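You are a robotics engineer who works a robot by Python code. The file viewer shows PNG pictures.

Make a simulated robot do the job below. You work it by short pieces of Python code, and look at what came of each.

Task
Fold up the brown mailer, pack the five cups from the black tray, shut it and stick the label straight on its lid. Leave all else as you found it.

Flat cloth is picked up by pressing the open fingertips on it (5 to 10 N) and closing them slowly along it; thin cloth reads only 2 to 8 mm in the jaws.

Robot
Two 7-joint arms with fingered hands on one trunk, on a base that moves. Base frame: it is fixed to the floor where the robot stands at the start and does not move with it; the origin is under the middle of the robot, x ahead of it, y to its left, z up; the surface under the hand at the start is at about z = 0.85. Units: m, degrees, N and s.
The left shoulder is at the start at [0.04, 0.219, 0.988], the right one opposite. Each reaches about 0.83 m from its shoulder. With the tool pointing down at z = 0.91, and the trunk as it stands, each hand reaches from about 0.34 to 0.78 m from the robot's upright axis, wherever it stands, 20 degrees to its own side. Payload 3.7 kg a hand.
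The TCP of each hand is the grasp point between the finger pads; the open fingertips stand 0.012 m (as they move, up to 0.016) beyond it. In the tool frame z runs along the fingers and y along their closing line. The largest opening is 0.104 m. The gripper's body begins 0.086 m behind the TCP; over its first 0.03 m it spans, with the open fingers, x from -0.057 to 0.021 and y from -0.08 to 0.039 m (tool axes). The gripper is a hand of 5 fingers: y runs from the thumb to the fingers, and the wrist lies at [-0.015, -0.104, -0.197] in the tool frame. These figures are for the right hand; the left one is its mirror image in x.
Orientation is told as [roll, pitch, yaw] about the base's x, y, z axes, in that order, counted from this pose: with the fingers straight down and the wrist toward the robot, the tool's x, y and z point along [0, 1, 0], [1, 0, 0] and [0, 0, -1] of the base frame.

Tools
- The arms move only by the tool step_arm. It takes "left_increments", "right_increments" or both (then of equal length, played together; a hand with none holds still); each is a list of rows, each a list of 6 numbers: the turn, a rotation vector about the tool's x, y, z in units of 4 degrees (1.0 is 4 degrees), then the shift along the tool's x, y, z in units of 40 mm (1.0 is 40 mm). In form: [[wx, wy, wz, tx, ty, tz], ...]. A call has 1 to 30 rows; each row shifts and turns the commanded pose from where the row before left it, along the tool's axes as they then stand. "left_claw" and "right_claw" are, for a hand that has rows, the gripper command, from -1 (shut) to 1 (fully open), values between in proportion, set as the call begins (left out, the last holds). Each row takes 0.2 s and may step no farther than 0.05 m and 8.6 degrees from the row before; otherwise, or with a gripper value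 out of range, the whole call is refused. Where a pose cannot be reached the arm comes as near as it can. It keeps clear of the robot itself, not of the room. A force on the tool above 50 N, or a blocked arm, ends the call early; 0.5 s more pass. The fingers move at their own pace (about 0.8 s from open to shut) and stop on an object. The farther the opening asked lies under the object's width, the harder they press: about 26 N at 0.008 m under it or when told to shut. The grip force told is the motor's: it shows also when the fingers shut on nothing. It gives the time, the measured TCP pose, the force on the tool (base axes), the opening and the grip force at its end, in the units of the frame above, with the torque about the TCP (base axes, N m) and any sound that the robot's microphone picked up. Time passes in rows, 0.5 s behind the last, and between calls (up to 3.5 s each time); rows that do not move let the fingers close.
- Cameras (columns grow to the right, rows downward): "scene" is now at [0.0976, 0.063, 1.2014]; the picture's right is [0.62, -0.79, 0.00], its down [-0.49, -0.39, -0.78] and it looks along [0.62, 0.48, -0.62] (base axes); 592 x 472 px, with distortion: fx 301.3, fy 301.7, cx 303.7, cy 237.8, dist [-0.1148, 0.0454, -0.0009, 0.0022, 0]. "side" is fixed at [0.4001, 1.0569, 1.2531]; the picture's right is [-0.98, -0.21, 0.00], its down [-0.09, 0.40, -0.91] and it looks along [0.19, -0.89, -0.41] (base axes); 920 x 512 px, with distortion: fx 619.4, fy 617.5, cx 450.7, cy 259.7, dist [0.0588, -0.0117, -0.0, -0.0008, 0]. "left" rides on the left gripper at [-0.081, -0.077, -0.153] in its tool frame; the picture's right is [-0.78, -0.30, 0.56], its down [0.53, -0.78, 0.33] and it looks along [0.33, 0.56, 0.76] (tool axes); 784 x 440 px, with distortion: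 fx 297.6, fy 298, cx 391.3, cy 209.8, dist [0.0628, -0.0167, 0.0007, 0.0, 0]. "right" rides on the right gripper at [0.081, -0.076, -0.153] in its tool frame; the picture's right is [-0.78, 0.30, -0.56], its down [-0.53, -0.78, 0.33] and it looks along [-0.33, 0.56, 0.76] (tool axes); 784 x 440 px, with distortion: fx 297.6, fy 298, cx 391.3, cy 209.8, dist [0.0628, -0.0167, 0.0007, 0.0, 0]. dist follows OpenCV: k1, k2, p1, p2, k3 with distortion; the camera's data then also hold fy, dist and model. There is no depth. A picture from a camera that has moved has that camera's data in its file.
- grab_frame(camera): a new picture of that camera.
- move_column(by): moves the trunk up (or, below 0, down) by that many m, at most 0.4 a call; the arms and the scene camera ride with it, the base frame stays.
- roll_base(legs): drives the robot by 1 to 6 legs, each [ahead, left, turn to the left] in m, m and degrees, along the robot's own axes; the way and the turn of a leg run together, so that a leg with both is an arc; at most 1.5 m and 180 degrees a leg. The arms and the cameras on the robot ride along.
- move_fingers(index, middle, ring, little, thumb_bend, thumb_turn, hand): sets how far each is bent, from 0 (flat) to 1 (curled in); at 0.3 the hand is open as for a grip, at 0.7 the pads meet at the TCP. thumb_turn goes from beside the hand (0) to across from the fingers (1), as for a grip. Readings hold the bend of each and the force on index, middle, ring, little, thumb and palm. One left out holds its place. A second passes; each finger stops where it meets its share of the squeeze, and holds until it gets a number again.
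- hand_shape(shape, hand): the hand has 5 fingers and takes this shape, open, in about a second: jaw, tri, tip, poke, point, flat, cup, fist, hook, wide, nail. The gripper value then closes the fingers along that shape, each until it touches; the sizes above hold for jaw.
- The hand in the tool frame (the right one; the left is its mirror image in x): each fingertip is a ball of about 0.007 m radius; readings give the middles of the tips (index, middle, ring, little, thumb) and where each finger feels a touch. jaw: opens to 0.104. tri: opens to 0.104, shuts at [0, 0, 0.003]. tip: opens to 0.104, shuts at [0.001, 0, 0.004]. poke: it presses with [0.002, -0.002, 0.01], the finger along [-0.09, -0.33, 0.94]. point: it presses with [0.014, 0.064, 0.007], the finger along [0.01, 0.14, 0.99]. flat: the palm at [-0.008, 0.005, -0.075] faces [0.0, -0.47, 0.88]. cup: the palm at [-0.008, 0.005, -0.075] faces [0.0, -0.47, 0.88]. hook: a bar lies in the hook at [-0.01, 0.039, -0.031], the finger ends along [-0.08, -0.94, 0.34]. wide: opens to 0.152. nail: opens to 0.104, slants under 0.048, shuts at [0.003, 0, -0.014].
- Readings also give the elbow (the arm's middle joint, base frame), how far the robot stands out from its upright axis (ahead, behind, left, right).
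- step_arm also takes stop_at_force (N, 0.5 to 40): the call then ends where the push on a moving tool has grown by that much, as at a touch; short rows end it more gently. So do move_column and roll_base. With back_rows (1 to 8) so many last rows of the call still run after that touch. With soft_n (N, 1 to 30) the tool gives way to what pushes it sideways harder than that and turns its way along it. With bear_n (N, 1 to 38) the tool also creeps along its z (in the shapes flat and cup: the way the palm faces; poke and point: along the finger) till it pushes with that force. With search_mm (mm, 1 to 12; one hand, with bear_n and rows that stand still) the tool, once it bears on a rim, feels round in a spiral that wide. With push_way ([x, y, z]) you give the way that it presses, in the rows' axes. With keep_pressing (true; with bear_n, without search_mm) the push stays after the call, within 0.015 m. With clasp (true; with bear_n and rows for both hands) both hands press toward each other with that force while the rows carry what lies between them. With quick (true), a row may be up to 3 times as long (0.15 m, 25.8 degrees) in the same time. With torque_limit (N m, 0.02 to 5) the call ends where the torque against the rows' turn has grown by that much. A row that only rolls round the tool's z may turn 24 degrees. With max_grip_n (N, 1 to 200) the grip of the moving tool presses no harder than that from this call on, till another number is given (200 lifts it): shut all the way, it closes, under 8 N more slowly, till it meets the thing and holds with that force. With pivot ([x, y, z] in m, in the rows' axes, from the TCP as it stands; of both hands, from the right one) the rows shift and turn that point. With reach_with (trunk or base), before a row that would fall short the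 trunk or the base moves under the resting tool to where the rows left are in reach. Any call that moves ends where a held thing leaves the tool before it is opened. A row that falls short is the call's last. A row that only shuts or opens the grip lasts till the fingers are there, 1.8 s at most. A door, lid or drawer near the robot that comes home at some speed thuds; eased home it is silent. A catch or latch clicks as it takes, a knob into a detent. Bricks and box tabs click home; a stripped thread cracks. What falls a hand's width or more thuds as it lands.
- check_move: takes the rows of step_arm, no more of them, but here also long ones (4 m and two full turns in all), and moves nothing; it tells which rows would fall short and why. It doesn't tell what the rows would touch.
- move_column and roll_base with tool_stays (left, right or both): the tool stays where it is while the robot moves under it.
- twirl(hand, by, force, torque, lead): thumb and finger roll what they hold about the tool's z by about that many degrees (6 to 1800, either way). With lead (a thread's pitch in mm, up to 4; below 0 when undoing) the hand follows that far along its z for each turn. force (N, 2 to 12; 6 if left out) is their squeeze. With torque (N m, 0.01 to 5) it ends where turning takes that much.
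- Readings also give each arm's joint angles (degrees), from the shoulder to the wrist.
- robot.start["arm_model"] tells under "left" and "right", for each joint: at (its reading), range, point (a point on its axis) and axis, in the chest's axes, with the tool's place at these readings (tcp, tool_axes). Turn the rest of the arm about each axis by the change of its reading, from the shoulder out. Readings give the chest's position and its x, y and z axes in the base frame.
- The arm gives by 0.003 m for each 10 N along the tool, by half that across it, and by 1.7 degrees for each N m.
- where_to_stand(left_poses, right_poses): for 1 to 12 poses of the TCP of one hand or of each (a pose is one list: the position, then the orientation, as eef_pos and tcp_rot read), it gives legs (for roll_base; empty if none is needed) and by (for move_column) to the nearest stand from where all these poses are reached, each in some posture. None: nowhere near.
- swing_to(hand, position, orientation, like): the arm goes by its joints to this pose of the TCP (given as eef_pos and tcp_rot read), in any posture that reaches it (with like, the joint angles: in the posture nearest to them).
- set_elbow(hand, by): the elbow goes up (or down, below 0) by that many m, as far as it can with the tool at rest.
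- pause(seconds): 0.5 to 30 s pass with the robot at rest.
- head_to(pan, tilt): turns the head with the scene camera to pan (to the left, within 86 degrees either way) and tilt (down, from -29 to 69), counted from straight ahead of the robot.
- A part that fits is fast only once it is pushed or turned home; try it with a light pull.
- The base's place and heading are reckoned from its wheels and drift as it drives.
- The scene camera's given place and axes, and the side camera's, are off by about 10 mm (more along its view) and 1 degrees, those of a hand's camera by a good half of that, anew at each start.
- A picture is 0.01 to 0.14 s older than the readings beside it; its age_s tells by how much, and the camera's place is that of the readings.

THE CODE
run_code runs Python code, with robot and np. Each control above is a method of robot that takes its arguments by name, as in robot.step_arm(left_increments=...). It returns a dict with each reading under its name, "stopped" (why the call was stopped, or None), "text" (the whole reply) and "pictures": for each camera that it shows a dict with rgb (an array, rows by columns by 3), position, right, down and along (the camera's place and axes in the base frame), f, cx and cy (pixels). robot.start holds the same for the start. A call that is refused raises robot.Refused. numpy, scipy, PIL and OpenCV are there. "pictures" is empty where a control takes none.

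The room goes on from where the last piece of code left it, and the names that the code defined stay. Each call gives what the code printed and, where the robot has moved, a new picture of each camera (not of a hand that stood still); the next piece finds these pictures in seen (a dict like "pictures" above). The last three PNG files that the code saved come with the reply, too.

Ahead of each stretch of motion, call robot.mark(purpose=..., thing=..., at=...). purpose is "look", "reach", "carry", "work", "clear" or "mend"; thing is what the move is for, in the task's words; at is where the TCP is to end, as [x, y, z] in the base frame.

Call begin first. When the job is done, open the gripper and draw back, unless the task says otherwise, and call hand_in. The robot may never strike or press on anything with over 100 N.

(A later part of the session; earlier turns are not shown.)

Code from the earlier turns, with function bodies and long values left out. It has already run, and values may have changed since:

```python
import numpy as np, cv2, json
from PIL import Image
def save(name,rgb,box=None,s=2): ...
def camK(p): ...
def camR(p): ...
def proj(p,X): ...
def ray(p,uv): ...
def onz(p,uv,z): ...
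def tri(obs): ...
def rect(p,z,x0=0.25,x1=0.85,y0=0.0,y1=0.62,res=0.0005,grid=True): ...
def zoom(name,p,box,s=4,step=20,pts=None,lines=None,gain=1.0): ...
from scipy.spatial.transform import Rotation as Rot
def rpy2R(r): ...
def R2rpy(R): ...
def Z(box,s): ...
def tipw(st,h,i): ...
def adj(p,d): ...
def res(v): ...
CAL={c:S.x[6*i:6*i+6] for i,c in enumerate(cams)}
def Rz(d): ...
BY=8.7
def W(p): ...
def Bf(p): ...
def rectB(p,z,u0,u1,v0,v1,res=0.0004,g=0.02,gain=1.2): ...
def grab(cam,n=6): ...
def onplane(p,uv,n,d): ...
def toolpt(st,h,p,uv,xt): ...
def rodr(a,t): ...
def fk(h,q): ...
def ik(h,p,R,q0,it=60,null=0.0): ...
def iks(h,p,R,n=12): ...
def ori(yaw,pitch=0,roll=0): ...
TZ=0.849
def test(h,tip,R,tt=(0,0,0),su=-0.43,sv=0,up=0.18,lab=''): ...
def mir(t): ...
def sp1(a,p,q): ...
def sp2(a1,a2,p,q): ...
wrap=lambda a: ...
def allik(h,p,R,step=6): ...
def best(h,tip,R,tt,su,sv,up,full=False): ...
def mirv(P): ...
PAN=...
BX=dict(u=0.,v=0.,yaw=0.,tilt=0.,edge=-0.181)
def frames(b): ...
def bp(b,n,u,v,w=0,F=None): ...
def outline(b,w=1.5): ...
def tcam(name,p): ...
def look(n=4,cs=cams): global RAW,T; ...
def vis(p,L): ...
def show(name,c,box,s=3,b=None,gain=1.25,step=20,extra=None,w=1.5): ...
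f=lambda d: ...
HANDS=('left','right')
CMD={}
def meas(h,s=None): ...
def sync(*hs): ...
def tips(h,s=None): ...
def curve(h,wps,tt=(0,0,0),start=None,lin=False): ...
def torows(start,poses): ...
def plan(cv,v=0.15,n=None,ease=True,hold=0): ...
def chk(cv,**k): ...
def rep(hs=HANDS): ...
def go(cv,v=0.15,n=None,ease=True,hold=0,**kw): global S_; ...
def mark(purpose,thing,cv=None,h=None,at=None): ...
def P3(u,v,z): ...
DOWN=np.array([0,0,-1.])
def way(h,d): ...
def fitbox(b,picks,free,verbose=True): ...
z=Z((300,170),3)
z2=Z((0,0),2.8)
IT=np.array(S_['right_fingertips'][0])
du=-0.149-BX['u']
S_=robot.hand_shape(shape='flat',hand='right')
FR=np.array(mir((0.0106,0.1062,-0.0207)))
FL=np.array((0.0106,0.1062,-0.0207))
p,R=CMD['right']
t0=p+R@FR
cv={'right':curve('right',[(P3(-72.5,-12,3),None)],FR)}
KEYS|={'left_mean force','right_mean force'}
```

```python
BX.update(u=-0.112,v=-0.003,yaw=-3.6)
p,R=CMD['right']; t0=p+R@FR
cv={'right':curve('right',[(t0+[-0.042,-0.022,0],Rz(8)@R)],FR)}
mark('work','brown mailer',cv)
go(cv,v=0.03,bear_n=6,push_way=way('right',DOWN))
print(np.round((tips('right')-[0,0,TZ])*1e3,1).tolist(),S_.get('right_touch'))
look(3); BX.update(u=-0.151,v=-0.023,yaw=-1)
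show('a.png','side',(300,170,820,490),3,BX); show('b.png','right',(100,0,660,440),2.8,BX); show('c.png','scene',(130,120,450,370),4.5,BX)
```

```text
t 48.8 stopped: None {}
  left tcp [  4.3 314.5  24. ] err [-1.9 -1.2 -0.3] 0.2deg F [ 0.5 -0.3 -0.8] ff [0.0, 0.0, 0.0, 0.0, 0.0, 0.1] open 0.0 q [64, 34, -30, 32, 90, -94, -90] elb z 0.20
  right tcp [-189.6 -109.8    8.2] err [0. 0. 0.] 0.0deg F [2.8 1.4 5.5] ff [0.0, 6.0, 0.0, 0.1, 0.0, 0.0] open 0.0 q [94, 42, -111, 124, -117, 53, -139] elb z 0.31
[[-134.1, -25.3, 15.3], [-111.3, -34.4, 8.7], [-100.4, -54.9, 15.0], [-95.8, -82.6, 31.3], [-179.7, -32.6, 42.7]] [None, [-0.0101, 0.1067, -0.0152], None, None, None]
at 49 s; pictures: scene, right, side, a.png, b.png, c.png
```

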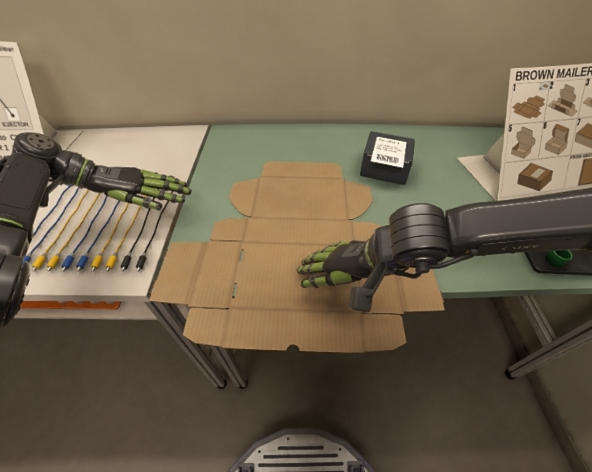

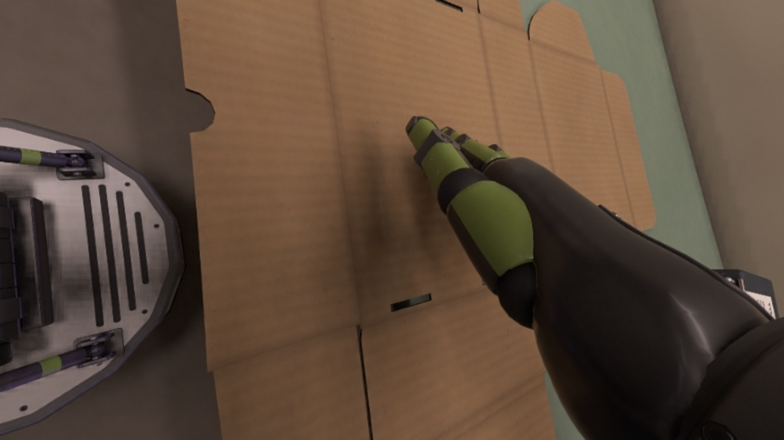

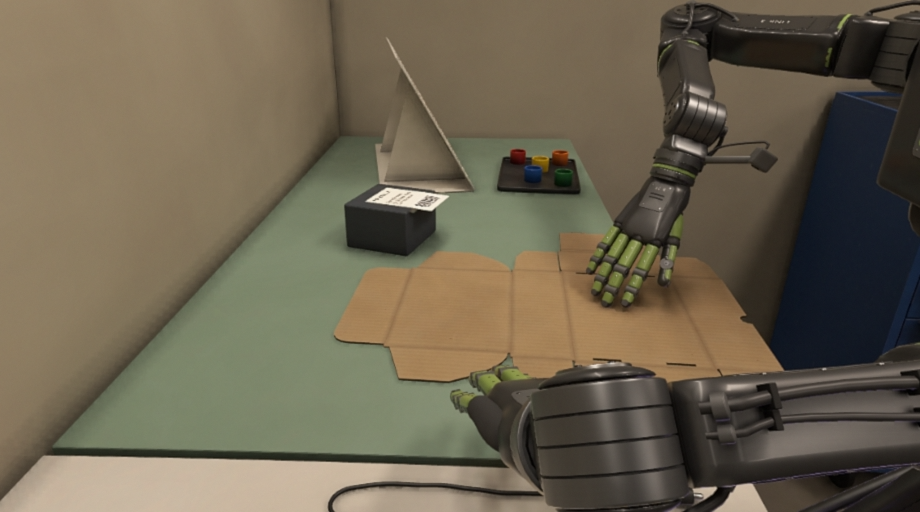

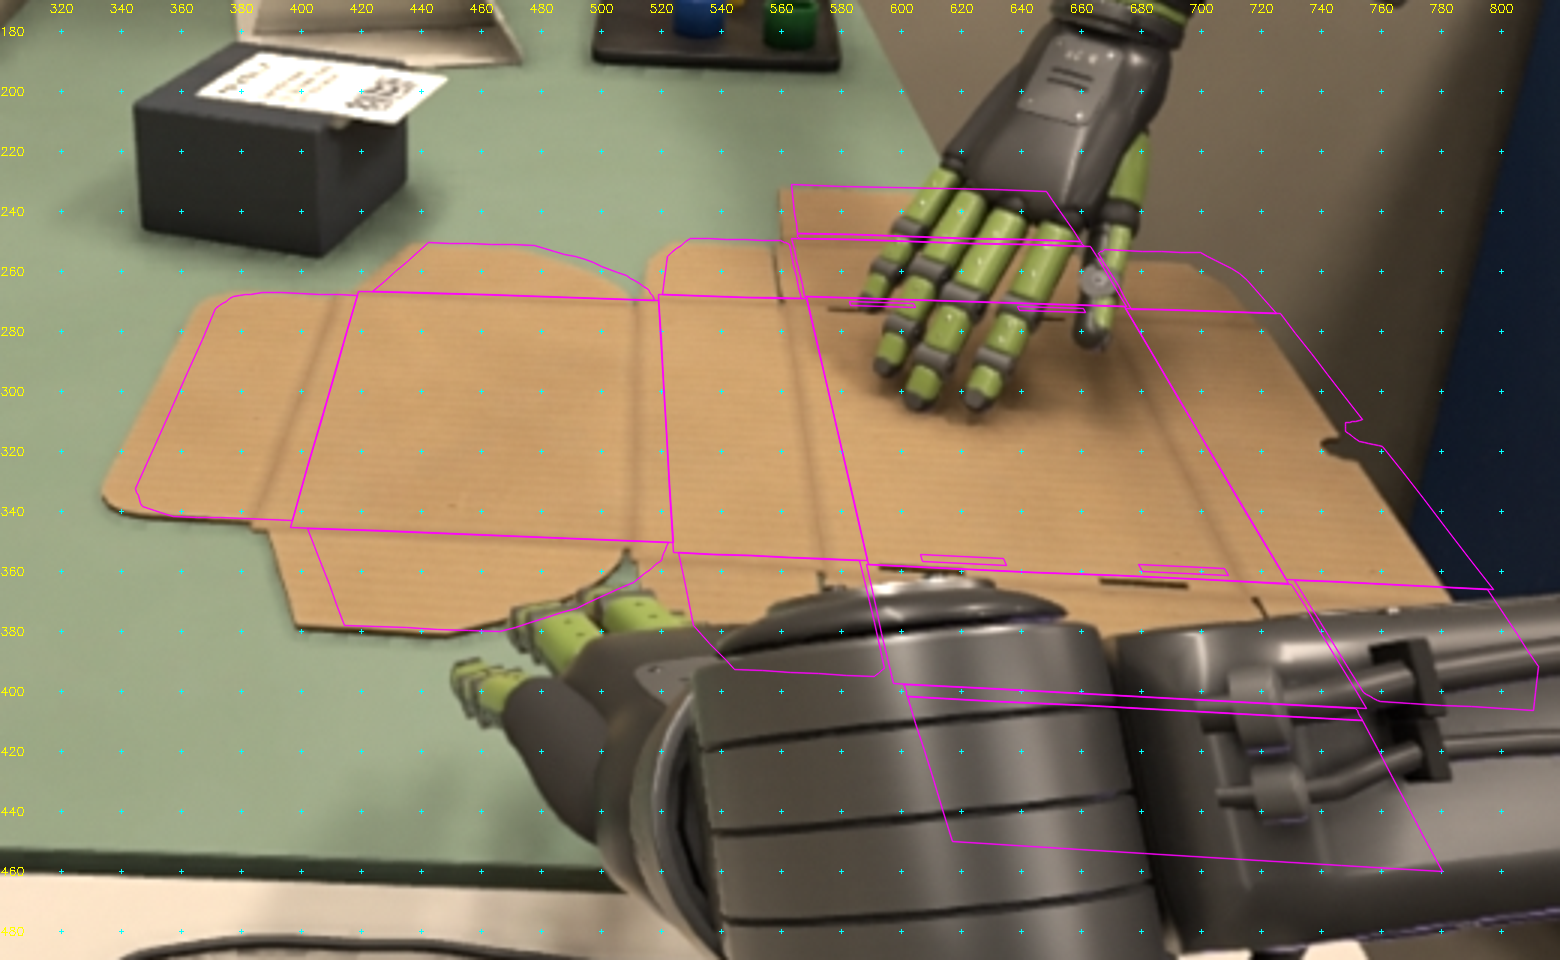

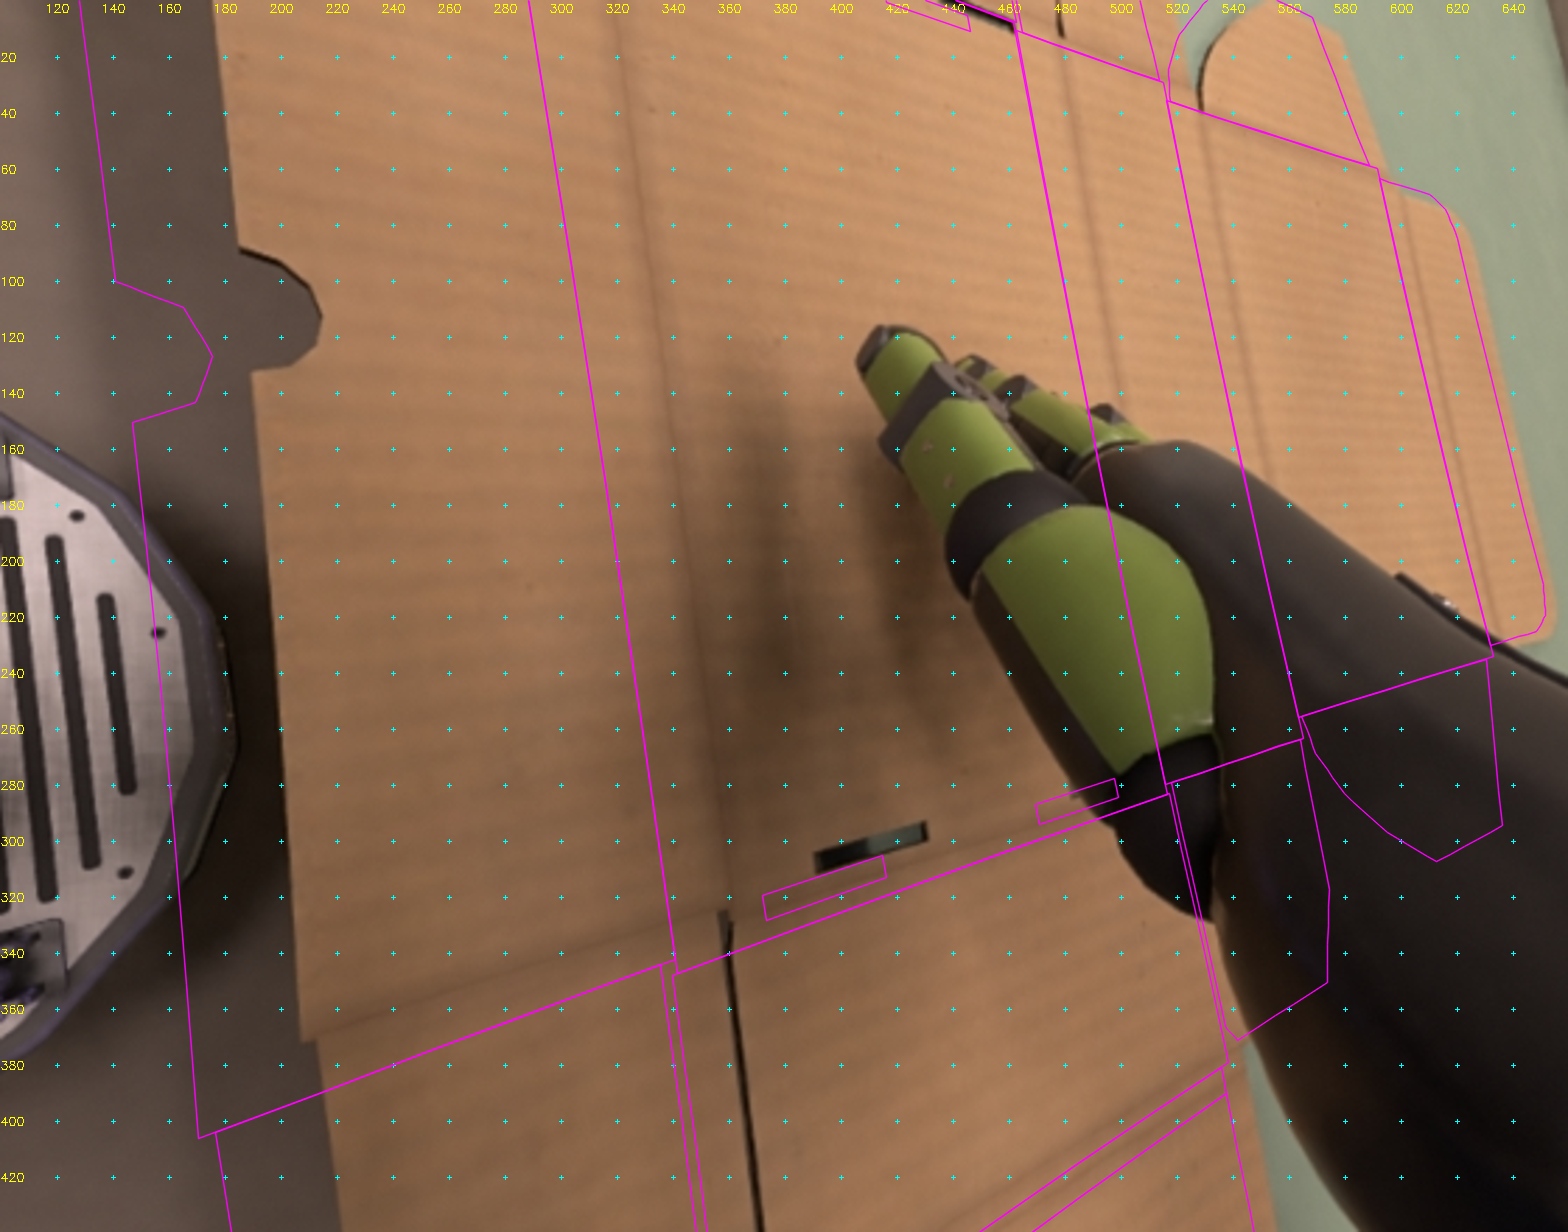

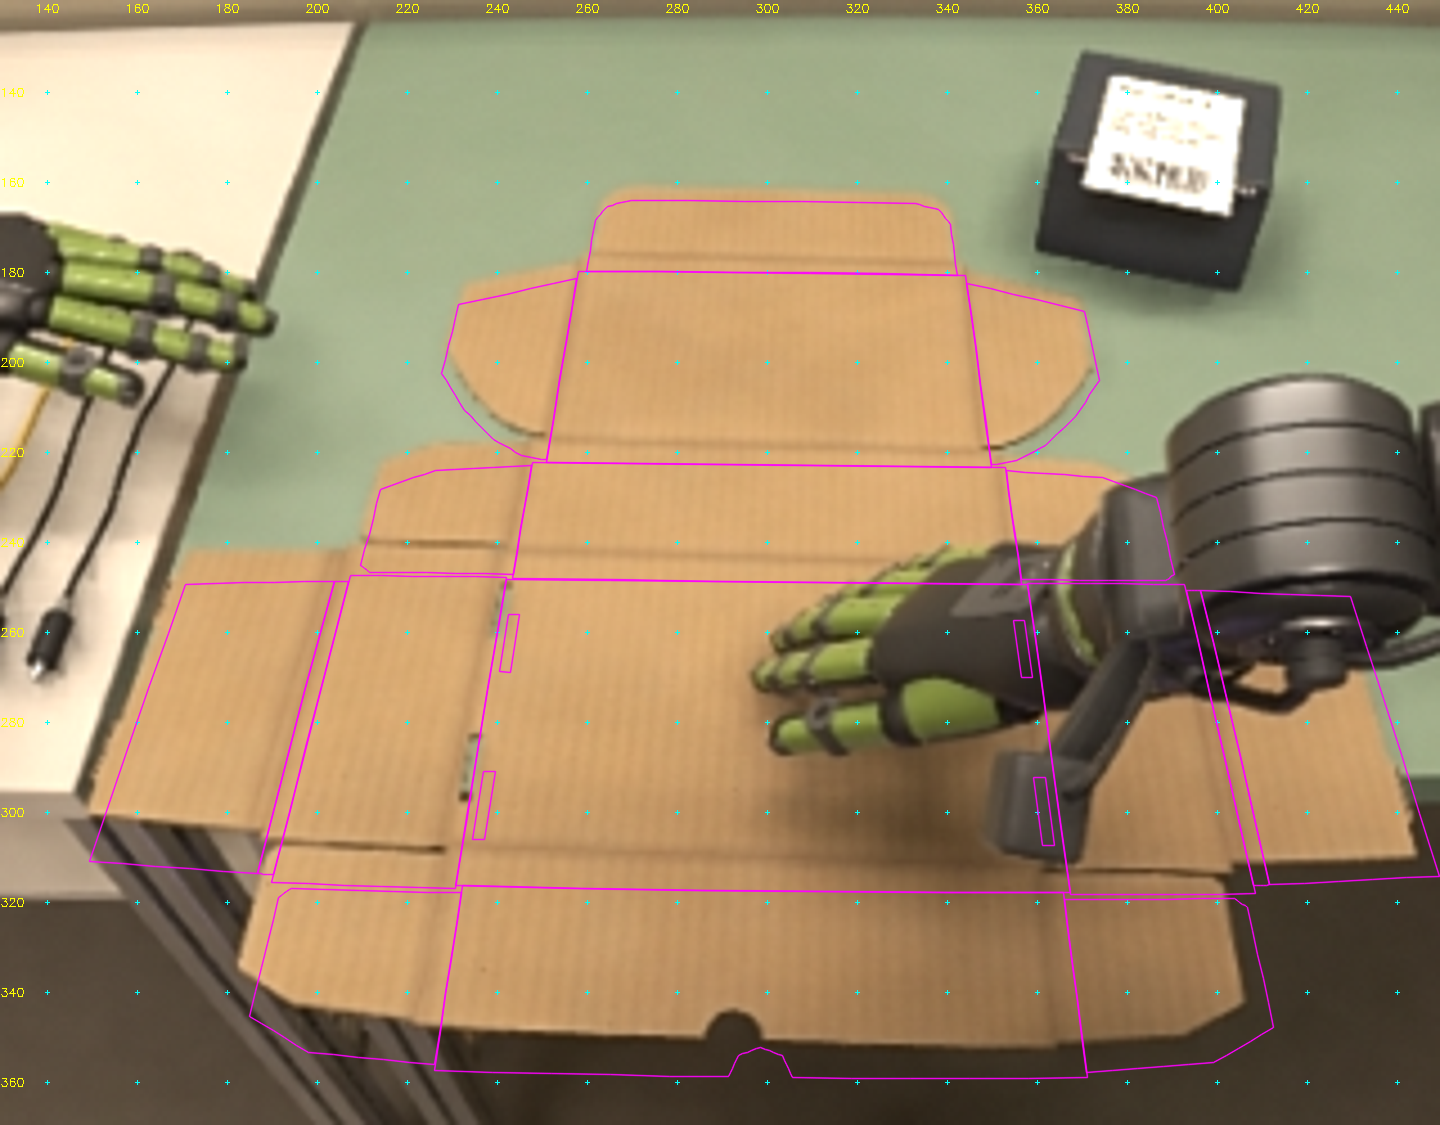

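```python
z=Z((300,170),3); z2=Z((100,0),2.8); z3=Z((130,120),4.5)
fitbox(BX,[('side','duL',272,175,1.5,z(297,625)),('side','front',-150,-11.4,1.5,z(1338,437)),('side','inR',71.3,-272.6,1.5,z(779,188)),('side','base',56.5,114.6,1.5,z(880,568)),('side','base',-40.8,114.6,1.5,z(1144,583)),
 ('right','base',-40.8,-114.6,1.5,z2(871,847)),('right','front',-150,-118,1.5,z2(301,1042)),('right','front',-150,11.4,1.5,z2(239,247)),('right','front',-150,-11.4,1.5,z2(251,372)),
 ('scene','inL',-71.3,272.6,1.5,z3(88,812)),('scene','inR',-71.3,-272.6,1.5,z3(1417,857)),('scene','feR',-132.4,-190.5,1.5,z3(1244,1001)),('scene','feL',-132.4,190.5,1.5,z3(238,966))],['u','v','yaw'])
print(onz(T['scene'],[z3(1425,772),z3(1900,765)],TZ),onz(T['side'],[z(975,130),z(882,0)],TZ), onz(T['right'],[z2(871,847)],TZ))
Image.fromarray(rectB(adj(RAW['right'],CAL['right']),TZ,-0.25,-0.10,-0.22,-0.05,0.0002,0.01)).save('a.png')
def B3(u,v,z=0): 
    return Rz(BX['yaw'])@np.array([u,v,0])*1e-3+np.array([BX['u'],BX['v'],TZ+z*1e-3])
print(B3(-64,-60,10))
```

```text
{'u': -0.1356, 'v': -0.018, 'yaw': -2.1291} [-1.3 -0.8 -1.9 -3.2 -1.7 -0.5 -1.5 -2.1 -1.6 -2.2 -0.3 -1.8  0.2 -0.6
 -2.6 -0.7 -1.8  1.3  0.2  0.6 -0.2 -0.8  0.5 -0.7  0.7  0.2]
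[[-0.17752279 -0.30498062  0.849     ]
 [-0.17992021 -0.52659855  0.849     ]] [[-0.20873736 -0.40111572  0.849     ]
 [-0.19458102 -0.68816832  0.849     ]] [[-0.17880017 -0.13288241  0.849     ]]
[-0.20179954 -0.07555105  0.859     ]
at 49 s; pictures: a.png
```

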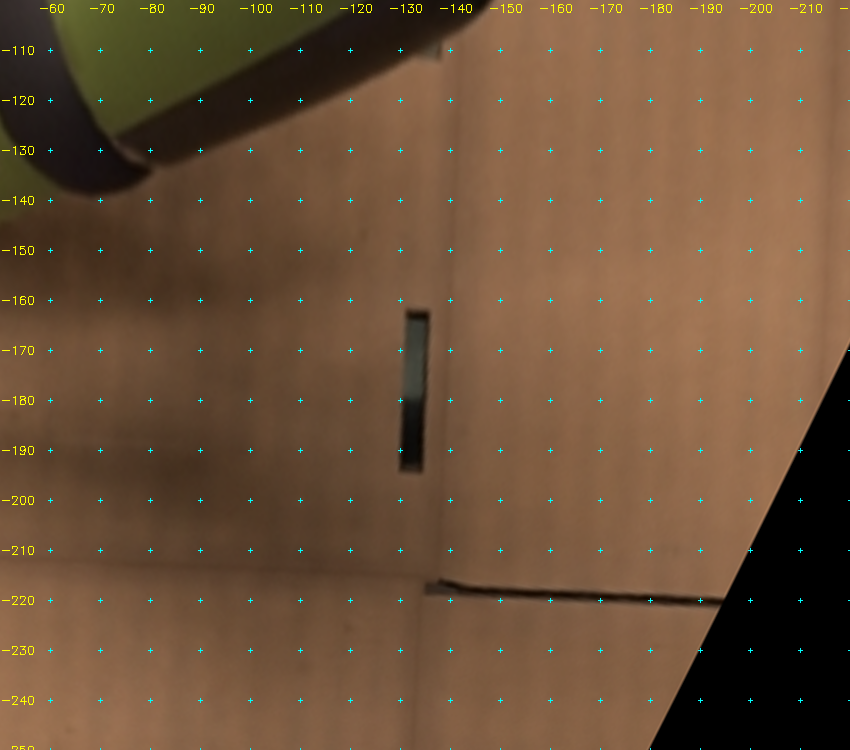

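```python
BX.update(u=-0.134,v=-0.019,yaw=-2.1,edge=-0.180)
def sync(*hs):
    "estimate of the commanded pose: the measured one plus the arm's give under the present load"
    for h in hs or HANDS:
        p,R=meas(h); F=np.array(S_[h+'_ft_force'])@Rz(BY); M=np.array(S_[h+'_ft_torque'])@Rz(BY)
        if np.linalg.norm(F)>2:
            Ft=R.T@F; p=p-R@(Ft*np.array([.15e-3,.15e-3,.3e-3])); R=Rot.from_rotvec(-np.radians(1.7)*M).as_matrix()@R
        CMD[h]=(p,R)
sync('right')
p,R=CMD['right']; t0=p+R@FR; print(t0-[0,0,TZ])
cv={'right':curve('right',[(t0+[0,0,0.014],None),(P3(-185,-68,26),ori(72,-20,-6)),(P3(-204,-76,14),ori(76,-22,-6))],FR)}
mark('reach','brown mailer',cv); go(cv,v=0.12)
print(np.round((tips('right')-[0,0,TZ])*1e3,1).tolist())
sync('right'); p,R=CMD['right']
cv={'right':curve('right',[(P3(-204,-76,9),None),(P3(-203,-76,1),ori(76,-22,-14))],FR,lin=True)}
mark('work','brown mailer',cv); go(cv,n=7,ease=False)
print(np.round((tips('right')-[0,0,TZ])*1e3,1).tolist(),S_.get('right_touch'))
look(3); BX['tilt']=12
show('a.png','side',(300,170,820,490),3,BX); show('b.png','left',(200,0,600,260),4,BX)
```

```text
[-0.11243271 -0.03410158  0.00596782]
t 50.5 stopped: None {}
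  left tcp [  4.3 314.1  24.1] err [-1.9 -1.6 -0.2] 0.2deg F [0.2 0.1 0. ] ff [0.0, 0.0, 0.0, 0.1, 0.0, 0.1] open 0.0 q [64, 34, -30, 32, 90, -94, -90] elb z 0.20
  right tcp [-243.2 -178.1   32. ] err [-1.2 -2.1 -1.4] 0.7deg F [-0.1  0.6 -0.5] ff [0.0, 0.1, 0.1, 0.0, 0.1, 0.2] open 0.0 q [103, 50, -114, 132, -101, 60, -172] elb z 0.34
[[-229.8, -78.6, 17.6], [-206.6, -77.2, 12.1], [-186.6, -90.4, 20.4], [-170.7, -109.3, 41.3], [-268.1, -98.5, 49.5]]
t 52.4 stopped: None {}
  left tcp [  4.  314.1  24.3] err [-2.2 -1.6  0. ] 0.2deg F [0.6 0.2 0.2] ff [0.0, 0.0, 0.1, 0.0, 0.0, 0.0] open 0.0 q [65, 34, -30, 32, 90, -95, -90] elb z 0.20
  right tcp [-244.5 -175.5   21. ] err [-1.  -0.2  2.6] 0.8deg F [-1.1 -0.5  5.6] ff [0.1, 5.6, 0.0, 0.0, 0.1, 0.0] open 0.0 q [101, 48, -116, 138, -118, 62, -160] elb z 0.33
[[-228.3, -76.5, 6.8], [-203.1, -75.1, 4.3], [-186.1, -88.4, 16.5], [-173.8, -106.9, 40.0], [-271.2, -95.5, 32.9]] [None, [-0.01, 0.1089, -0.0174], None, None, None]
at 52 s; pictures: scene, right, side, a.png, b.png
```

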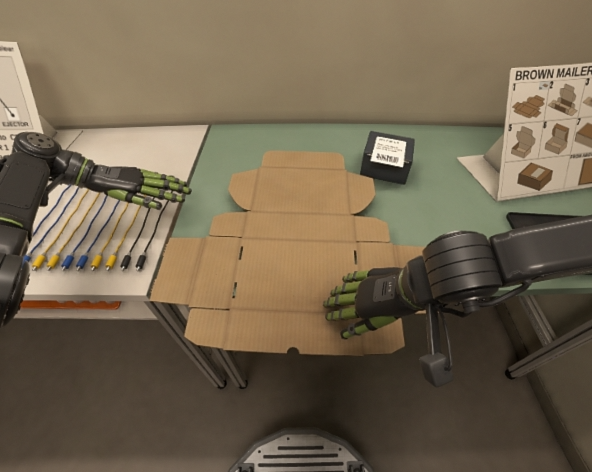

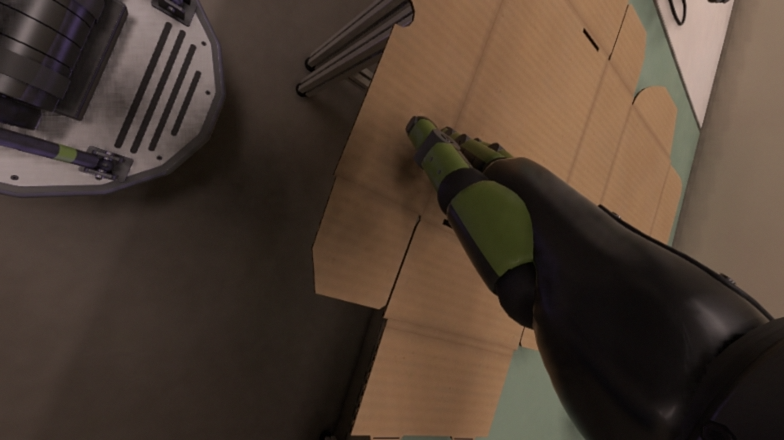

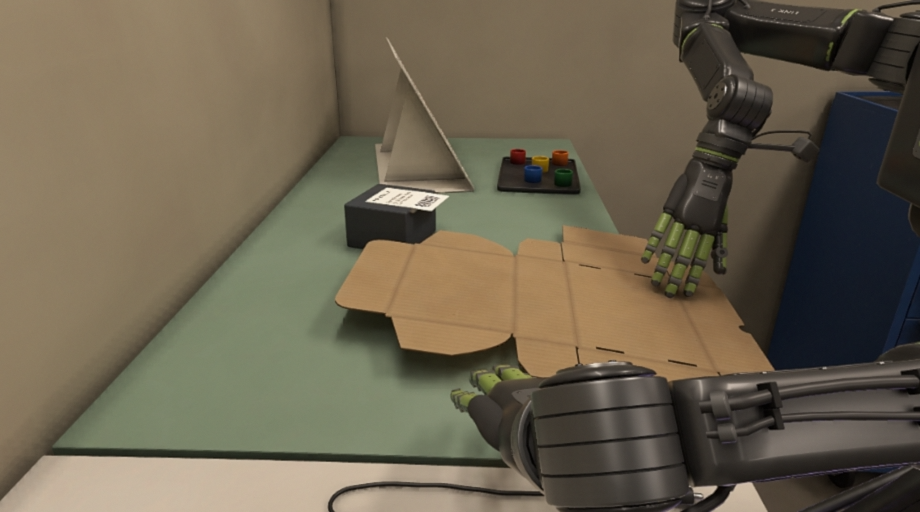

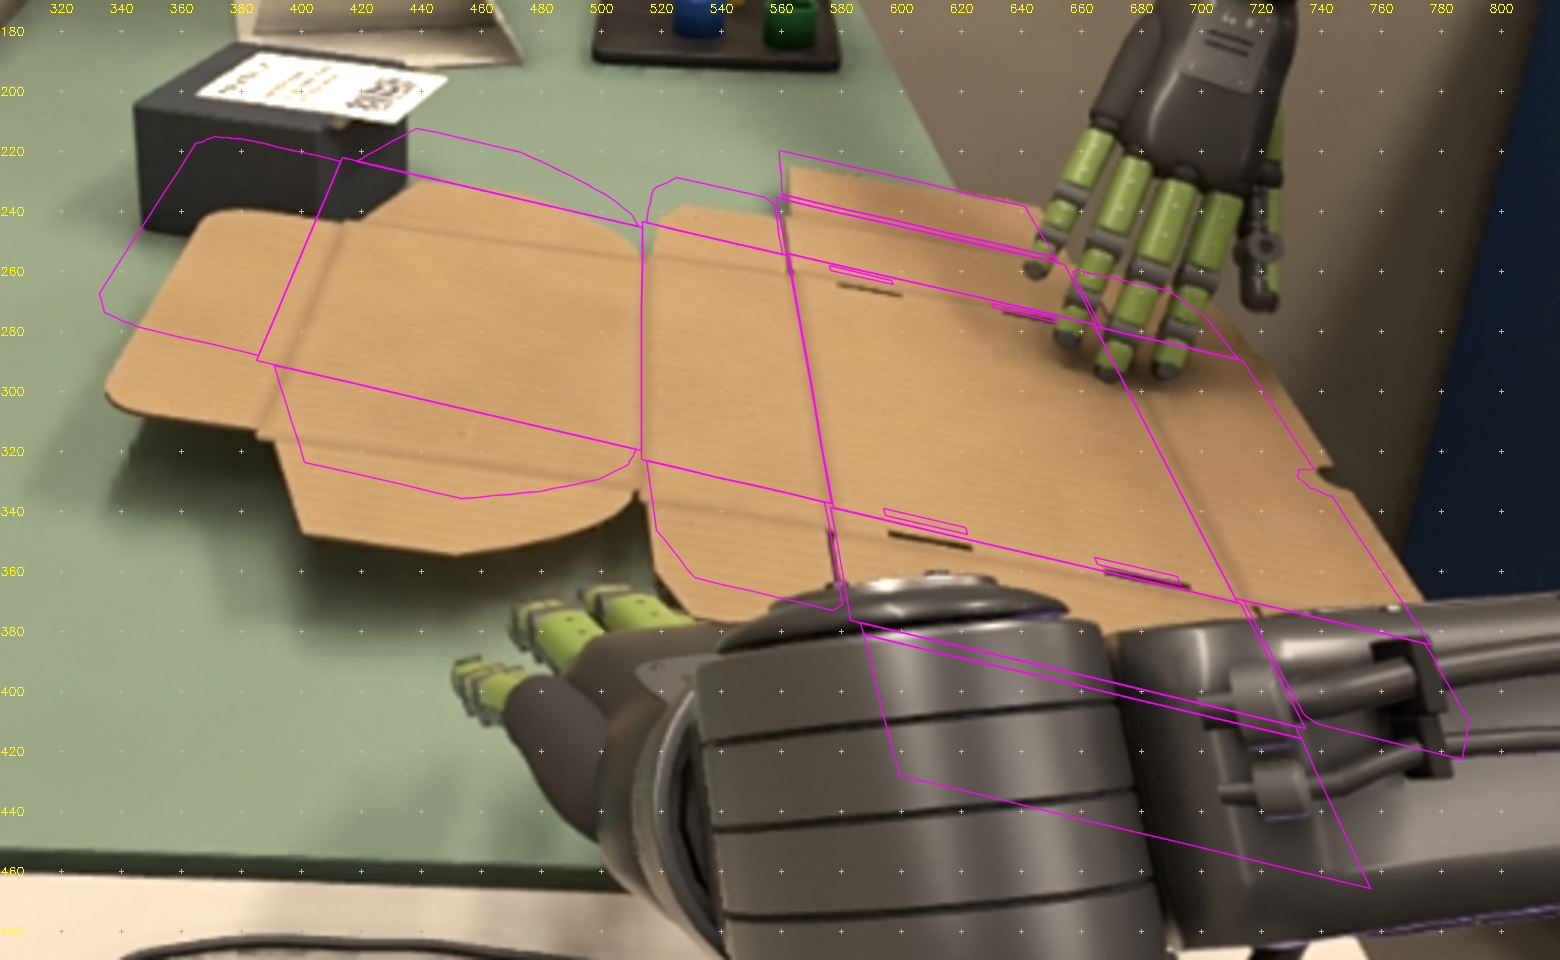

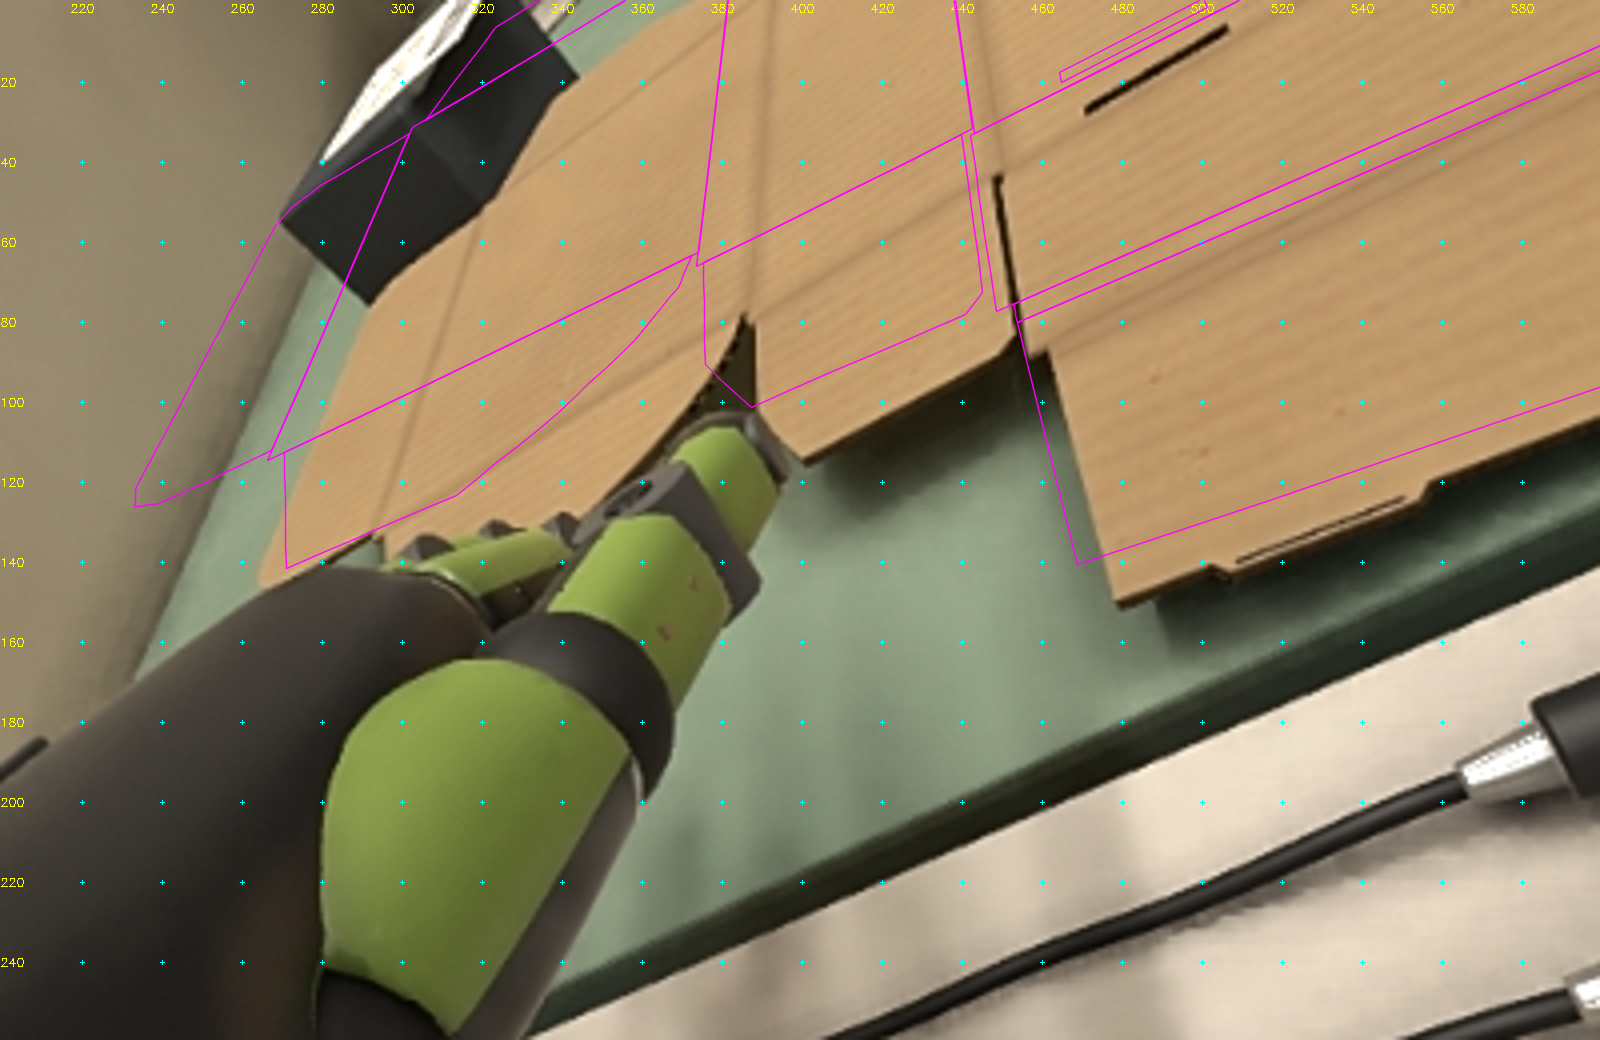

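```python
z=Z((300,170),3); z2=Z((200,0),4)
fitbox(BX,[('side','duL',272,175,1.5,z(302,532)),('side','duL',215.6,175,1.5,z(457,554)),('side','inR',71.3,-272.6,1.5,z(790,168)),('side','base',40.8,114.6,1.5,z(930,541)),('side','base',-40.8,114.6,1.5,z(1146,579)),('side','base',40.8,-114.6,1.5,z(870,290)),
 ('left','beL',132.3,191,1.5,z2(805,460)),('left','inL',71.3,272.6,1.5,z2(1118,602)),('left','base',40.8,114.6,1.5,z2(1156,70))],['tilt','back','u'])
for u,v in[(215.6,175),(272,175),(188,158)]: print(np.round((bp(BX,'duL',u,v,-1.5)-[0,0,TZ])*1e3,1))
print(np.round((bp(BX,'beL',132,191,-1.5)-[0,0,TZ])*1e3,1))
# sphere model of a hand (right hand, tool frame, mm); the left is mirrored
MCP=np.array([[12,30,-76],[-8,35,-78],[-28,32,-80],[-46,22,-80.]])
def finger(m,t,Ls):
    d=t-m; dist=min(np.linalg.norm(d),sum(Ls)-0.01); e=d/np.linalg.norm(d); n=np.array([0,e[2],-e[1]]); n/=np.linalg.norm(n)   # n: toward the back of the finger
    from scipy.optimize import brentq
    ch=lambda a:np.cumsum([[l*np.cos(x),-l*np.sin(x)] for l,x in zip(Ls,(0,a,1.7*a))],0)
    a=brentq(lambda a:np.linalg.norm(ch(a)[-1])-dist,0,2.0); C=ch(a); ph=np.arctan2(C[-1,1],C[-1,0])
    C=C@np.array([[np.cos(ph),-np.sin(ph)],[np.sin(ph),np.cos(ph)]])
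    return [m]+[m+c[0]*e+c[1]*n for c in C[:2]]+[t]
def handS(h,tp):
    tp=np.array(tp)*1e3*([-1,1,1] if h=='left' else 1); S=[]
    def cap(n,a,b,r0,r1,k=4):
        for s in np.linspace(0,1,k): S.append((n,np.array(a)*(1-s)+np.array(b)*s,r0*(1-s)+r1*s))
    for i,n in enumerate(['idx','mid','ring','lit']):
        J=finger(MCP[i],tp[i],[(44,26,18),(47,28,19),(44,26,18),(36,21,16)][i])
        cap(n,J[0],J[1],10,9); cap(n,J[1],J[2],9,8,3); cap(n+'T',J[2],J[3],8,7.5,3)
        cap('palm',MCP[i]+[0,-8,-6],[MCP[i][0]*0.6-6,-38,-114],13,18,5)
    c=np.array([8,-28,-96.]); d=tp[4]-c; bend=np.sqrt(max(104**2-d@d,0))/2; nn=np.array([0,-d[2],d[1]]); nn/=np.linalg.norm(nn)
    m=c+0.46*d+nn*bend*0.9; ip=c+0.8*d+nn*bend*0.7
    cap('thb',c,m,15,13); cap('thb',m,ip,10,9,3); cap('thbT',ip,tp[4],9,8.3,3)
    cap('flange',[-15,-54,-131],[-15,-104,-197],38,46,4); cap('cam',[20,-80,-160],[85,-82,-162],8,8,4); S.append(('cam',np.array([86,-84,-164.]),19))
    X=np.array([s[1] for s in S])*1e-3*([-1,1,1] if h=='left' else 1)
    return [s[0] for s in S],X,np.array([s[2] for s in S])*1e-3
from matplotlib.path import Path as MP
def pdist(X,b,F=None,only=None):
    F=F or frames(b); out={}
    for n,(_,_,_,P) in PAN.items():
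        if only and n not in only: continue
        R,t=F[n]; Q=(X-t)@R; A=np.array(P)*1e-3; Bq=np.roll(A,-1,0); d=Bq-A
        s=np.clip(((Q[:,None,:2]-A)*d).sum(2)/(d*d).sum(1),0,1); e=np.linalg.norm(Q[:,None,:2]-A-s[...,None]*d,axis=2).min(1)
        e[MP(A).contains_points(Q[:,:2])]=0; out[n]=np.hypot(e,Q[:,2])-0.0015
    return out
def clear(h,pose,b,tp=None,lim=0.006,other=None):
    N,X,r=handS(h,tp if tp is not None else S_[h+'_fingertips']); Xw=pose[0]+X@pose[1].T; o={}
    D=pdist(Xw,b); D['table']=np.hypot(np.maximum(Xw[:,2]-TZ,0),np.maximum(-0.180-Xw[:,0],0))
    if other is not None:
        N2,X2,r2=handS(other[0],other[2]); X2=other[1][0]+X2@other[1][1].T; D['hand']=(np.linalg.norm(Xw[:,None]-X2,axis=2)-r2).min(1)-0.01
    for n,d in D.items():
        for i in np.where(d-r<lim)[0]:
            k=N[i]+'/'+n; o[k]=min(o.get(k,99),int(round((d[i]-r[i])*1e3)))
    return o
def circ(h,c,pose=None):
    N,X,r=handS(h,S_[h+'_fingertips']); pose=pose or meas(h); Xw=pose[0]+X@pose[1].T; p=T[c]; a=np.linspace(0,2*np.pi,13)
    return [x+rr*(np.outer(np.cos(a),p['right'])+np.outer(np.sin(a),p['down'])) for x,rr in zip(Xw,r)]
show('a.png','scene',(0,120,500,400),3,BX,extra=circ('left','scene')+circ('right','scene'))
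show('b.png','side',(300,60,860,490),2.8,BX,extra=circ('right','side'))
```

```text
{'tilt': 6.722, 'back': 0.2725, 'u': -0.1379} [ 0.6 -0.   1.1  0.7 -3.  -0.6 -0.5 -0.2  0.1 -1.8 -2.  -0.2 -1.  -0.4
  0.7  0.7  0.1 -0.4]
[ 82.  148.   31.3]
[138.  145.9  38.2]
[ 54.  132.   27.9]
[ -0.3 167.   21.2]
Traceback (most recent call last):
  File "code32", line 30, in <module>
    from matplotlib.path import Path as MP
ModuleNotFoundError: No module named 'matplotlib'
at 52 s; pictures: none, as the robot has not moved
```

```python
def pdist(X,b,F=None,only=None):
    F=F or frames(b); out={}
    for n,(_,_,_,P) in PAN.items():
        if only and n not in only: continue
        R,t=F[n]; Q=(X-t)@R; A=np.array(P)*1e-3; Bq=np.roll(A,-1,0); d=Bq-A
        s=np.clip(((Q[:,None,:2]-A)*d).sum(2)/(d*d).sum(1),0,1); e=np.linalg.norm(Q[:,None,:2]-A-s[...,None]*d,axis=2).min(1)
        x,y=Q[:,0:1],Q[:,1:2]
        ins=(((A[:,1]>y)!=(Bq[:,1]>y))&(x<A[:,0]+(y-A[:,1])*d[:,0]/np.where(d[:,1]==0,1e-12,d[:,1]))).sum(1)%2==1
        e[ins]=0; out[n]=np.hypot(e,Q[:,2])-0.0015
    return out
def clear(h,pose,b,tp=None,lim=0.006,other=None):
    N,X,r=handS(h,tp if tp is not None else S_[h+'_fingertips']); Xw=pose[0]+X@pose[1].T; o={}
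    D=pdist(Xw,b); D['table']=np.hypot(np.maximum(Xw[:,2]-TZ,0),np.maximum(-0.180-Xw[:,0],0))
    if other is not None:
        N2,X2,r2=handS(other[0],other[2]); X2=other[1][0]+X2@other[1][1].T; D['hand']=(np.linalg.norm(Xw[:,None]-X2,axis=2)-r2).min(1)-0.01
    for n,d in D.items():
        for i in np.where(d-r<lim)[0]:
            k=N[i]+'/'+n; o[k]=min(o.get(k,99),int(round((d[i]-r[i])*1e3)))
    return o
def circ(h,c,pose=None):
    N,X,r=handS(h,S_[h+'_fingertips']); pose=pose or meas(h); Xw=pose[0]+X@pose[1].T; p=T[c]; a=np.linspace(0,2*np.pi,13)
    return [x+rr*(np.outer(np.cos(a),p['right'])+np.outer(np.sin(a),p['down'])) for x,rr in zip(Xw,r)]
show('a.png','scene',(0,120,500,400),3,BX,extra=circ('left','scene')+circ('right','scene'))
show('b.png','side',(300,60,860,490),2.8,BX,extra=circ('right','side'))
sync('left')
for yaw in(-60,-70):
  for tip in[P3(104,178,15),P3(106,118,13),P3(104,108,13)]:
    R=ori(yaw,13); pose=(tip-R@FL,R); print(yaw,clear('left',pose,BX,lim=0.012),best('left',pose[0]-[0,0,TZ],R,(0,0,0),-0.575,-0.027,0.16))
```

```text
-60 {'idxT/table': 5, 'midT/table': 8, 'ringT/table': 8, 'litT/table': 11} 41/0.20   41/0.24  
-60 {'idx/duL': -8, 'idxT/duL': -3, 'mid/duL': -10, 'midT/duL': -1, 'ring/duL': 0, 'ringT/duL': 0, 'thbT/duL': 7, 'idxT/table': 3, 'midT/table': 6, 'ringT/table': 6, 'litT/table': 9} 50/0.18   50/0.23  
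-60 {'thb/beL': 9, 'thbT/beL': 9, 'idx/duL': -8, 'idxT/duL': -3, 'mid/duL': -10, 'midT/duL': -2, 'ring/duL': -9, 'ringT/duL': 0, 'thbT/duL': 1, 'idxT/table': 3, 'midT/table': 6, 'ringT/table': 6, 'litT/table': 9} 52/0.18   52/0.22  
-70 {'idxT/table': 5, 'midT/table': 8, 'ringT/table': 8, 'litT/table': 11} -         -        
-70 {'idx/duL': -9, 'idxT/duL': -2, 'mid/duL': -10, 'midT/duL': -1, 'ring/duL': -1, 'ringT/duL': 0, 'idxT/table': 3, 'midT/table': 6, 'ringT/table': 6, 'litT/table': 9} 20/0.21   20/0.24  
-70 {'idx/duL': -8, 'idxT/duL': -3, 'mid/duL': -10, 'midT/duL': -1, 'ring/duL': -8, 'ringT/duL': 0, 'lit/duL': 11, 'litT/duL': 11, 'thbT/duL': 7, 'idxT/table': 3, 'midT/table': 6, 'ringT/table': 6, 'litT/table': 9} 25/0.21   25/0.24
at 52 s; pictures: a.png, b.png
```

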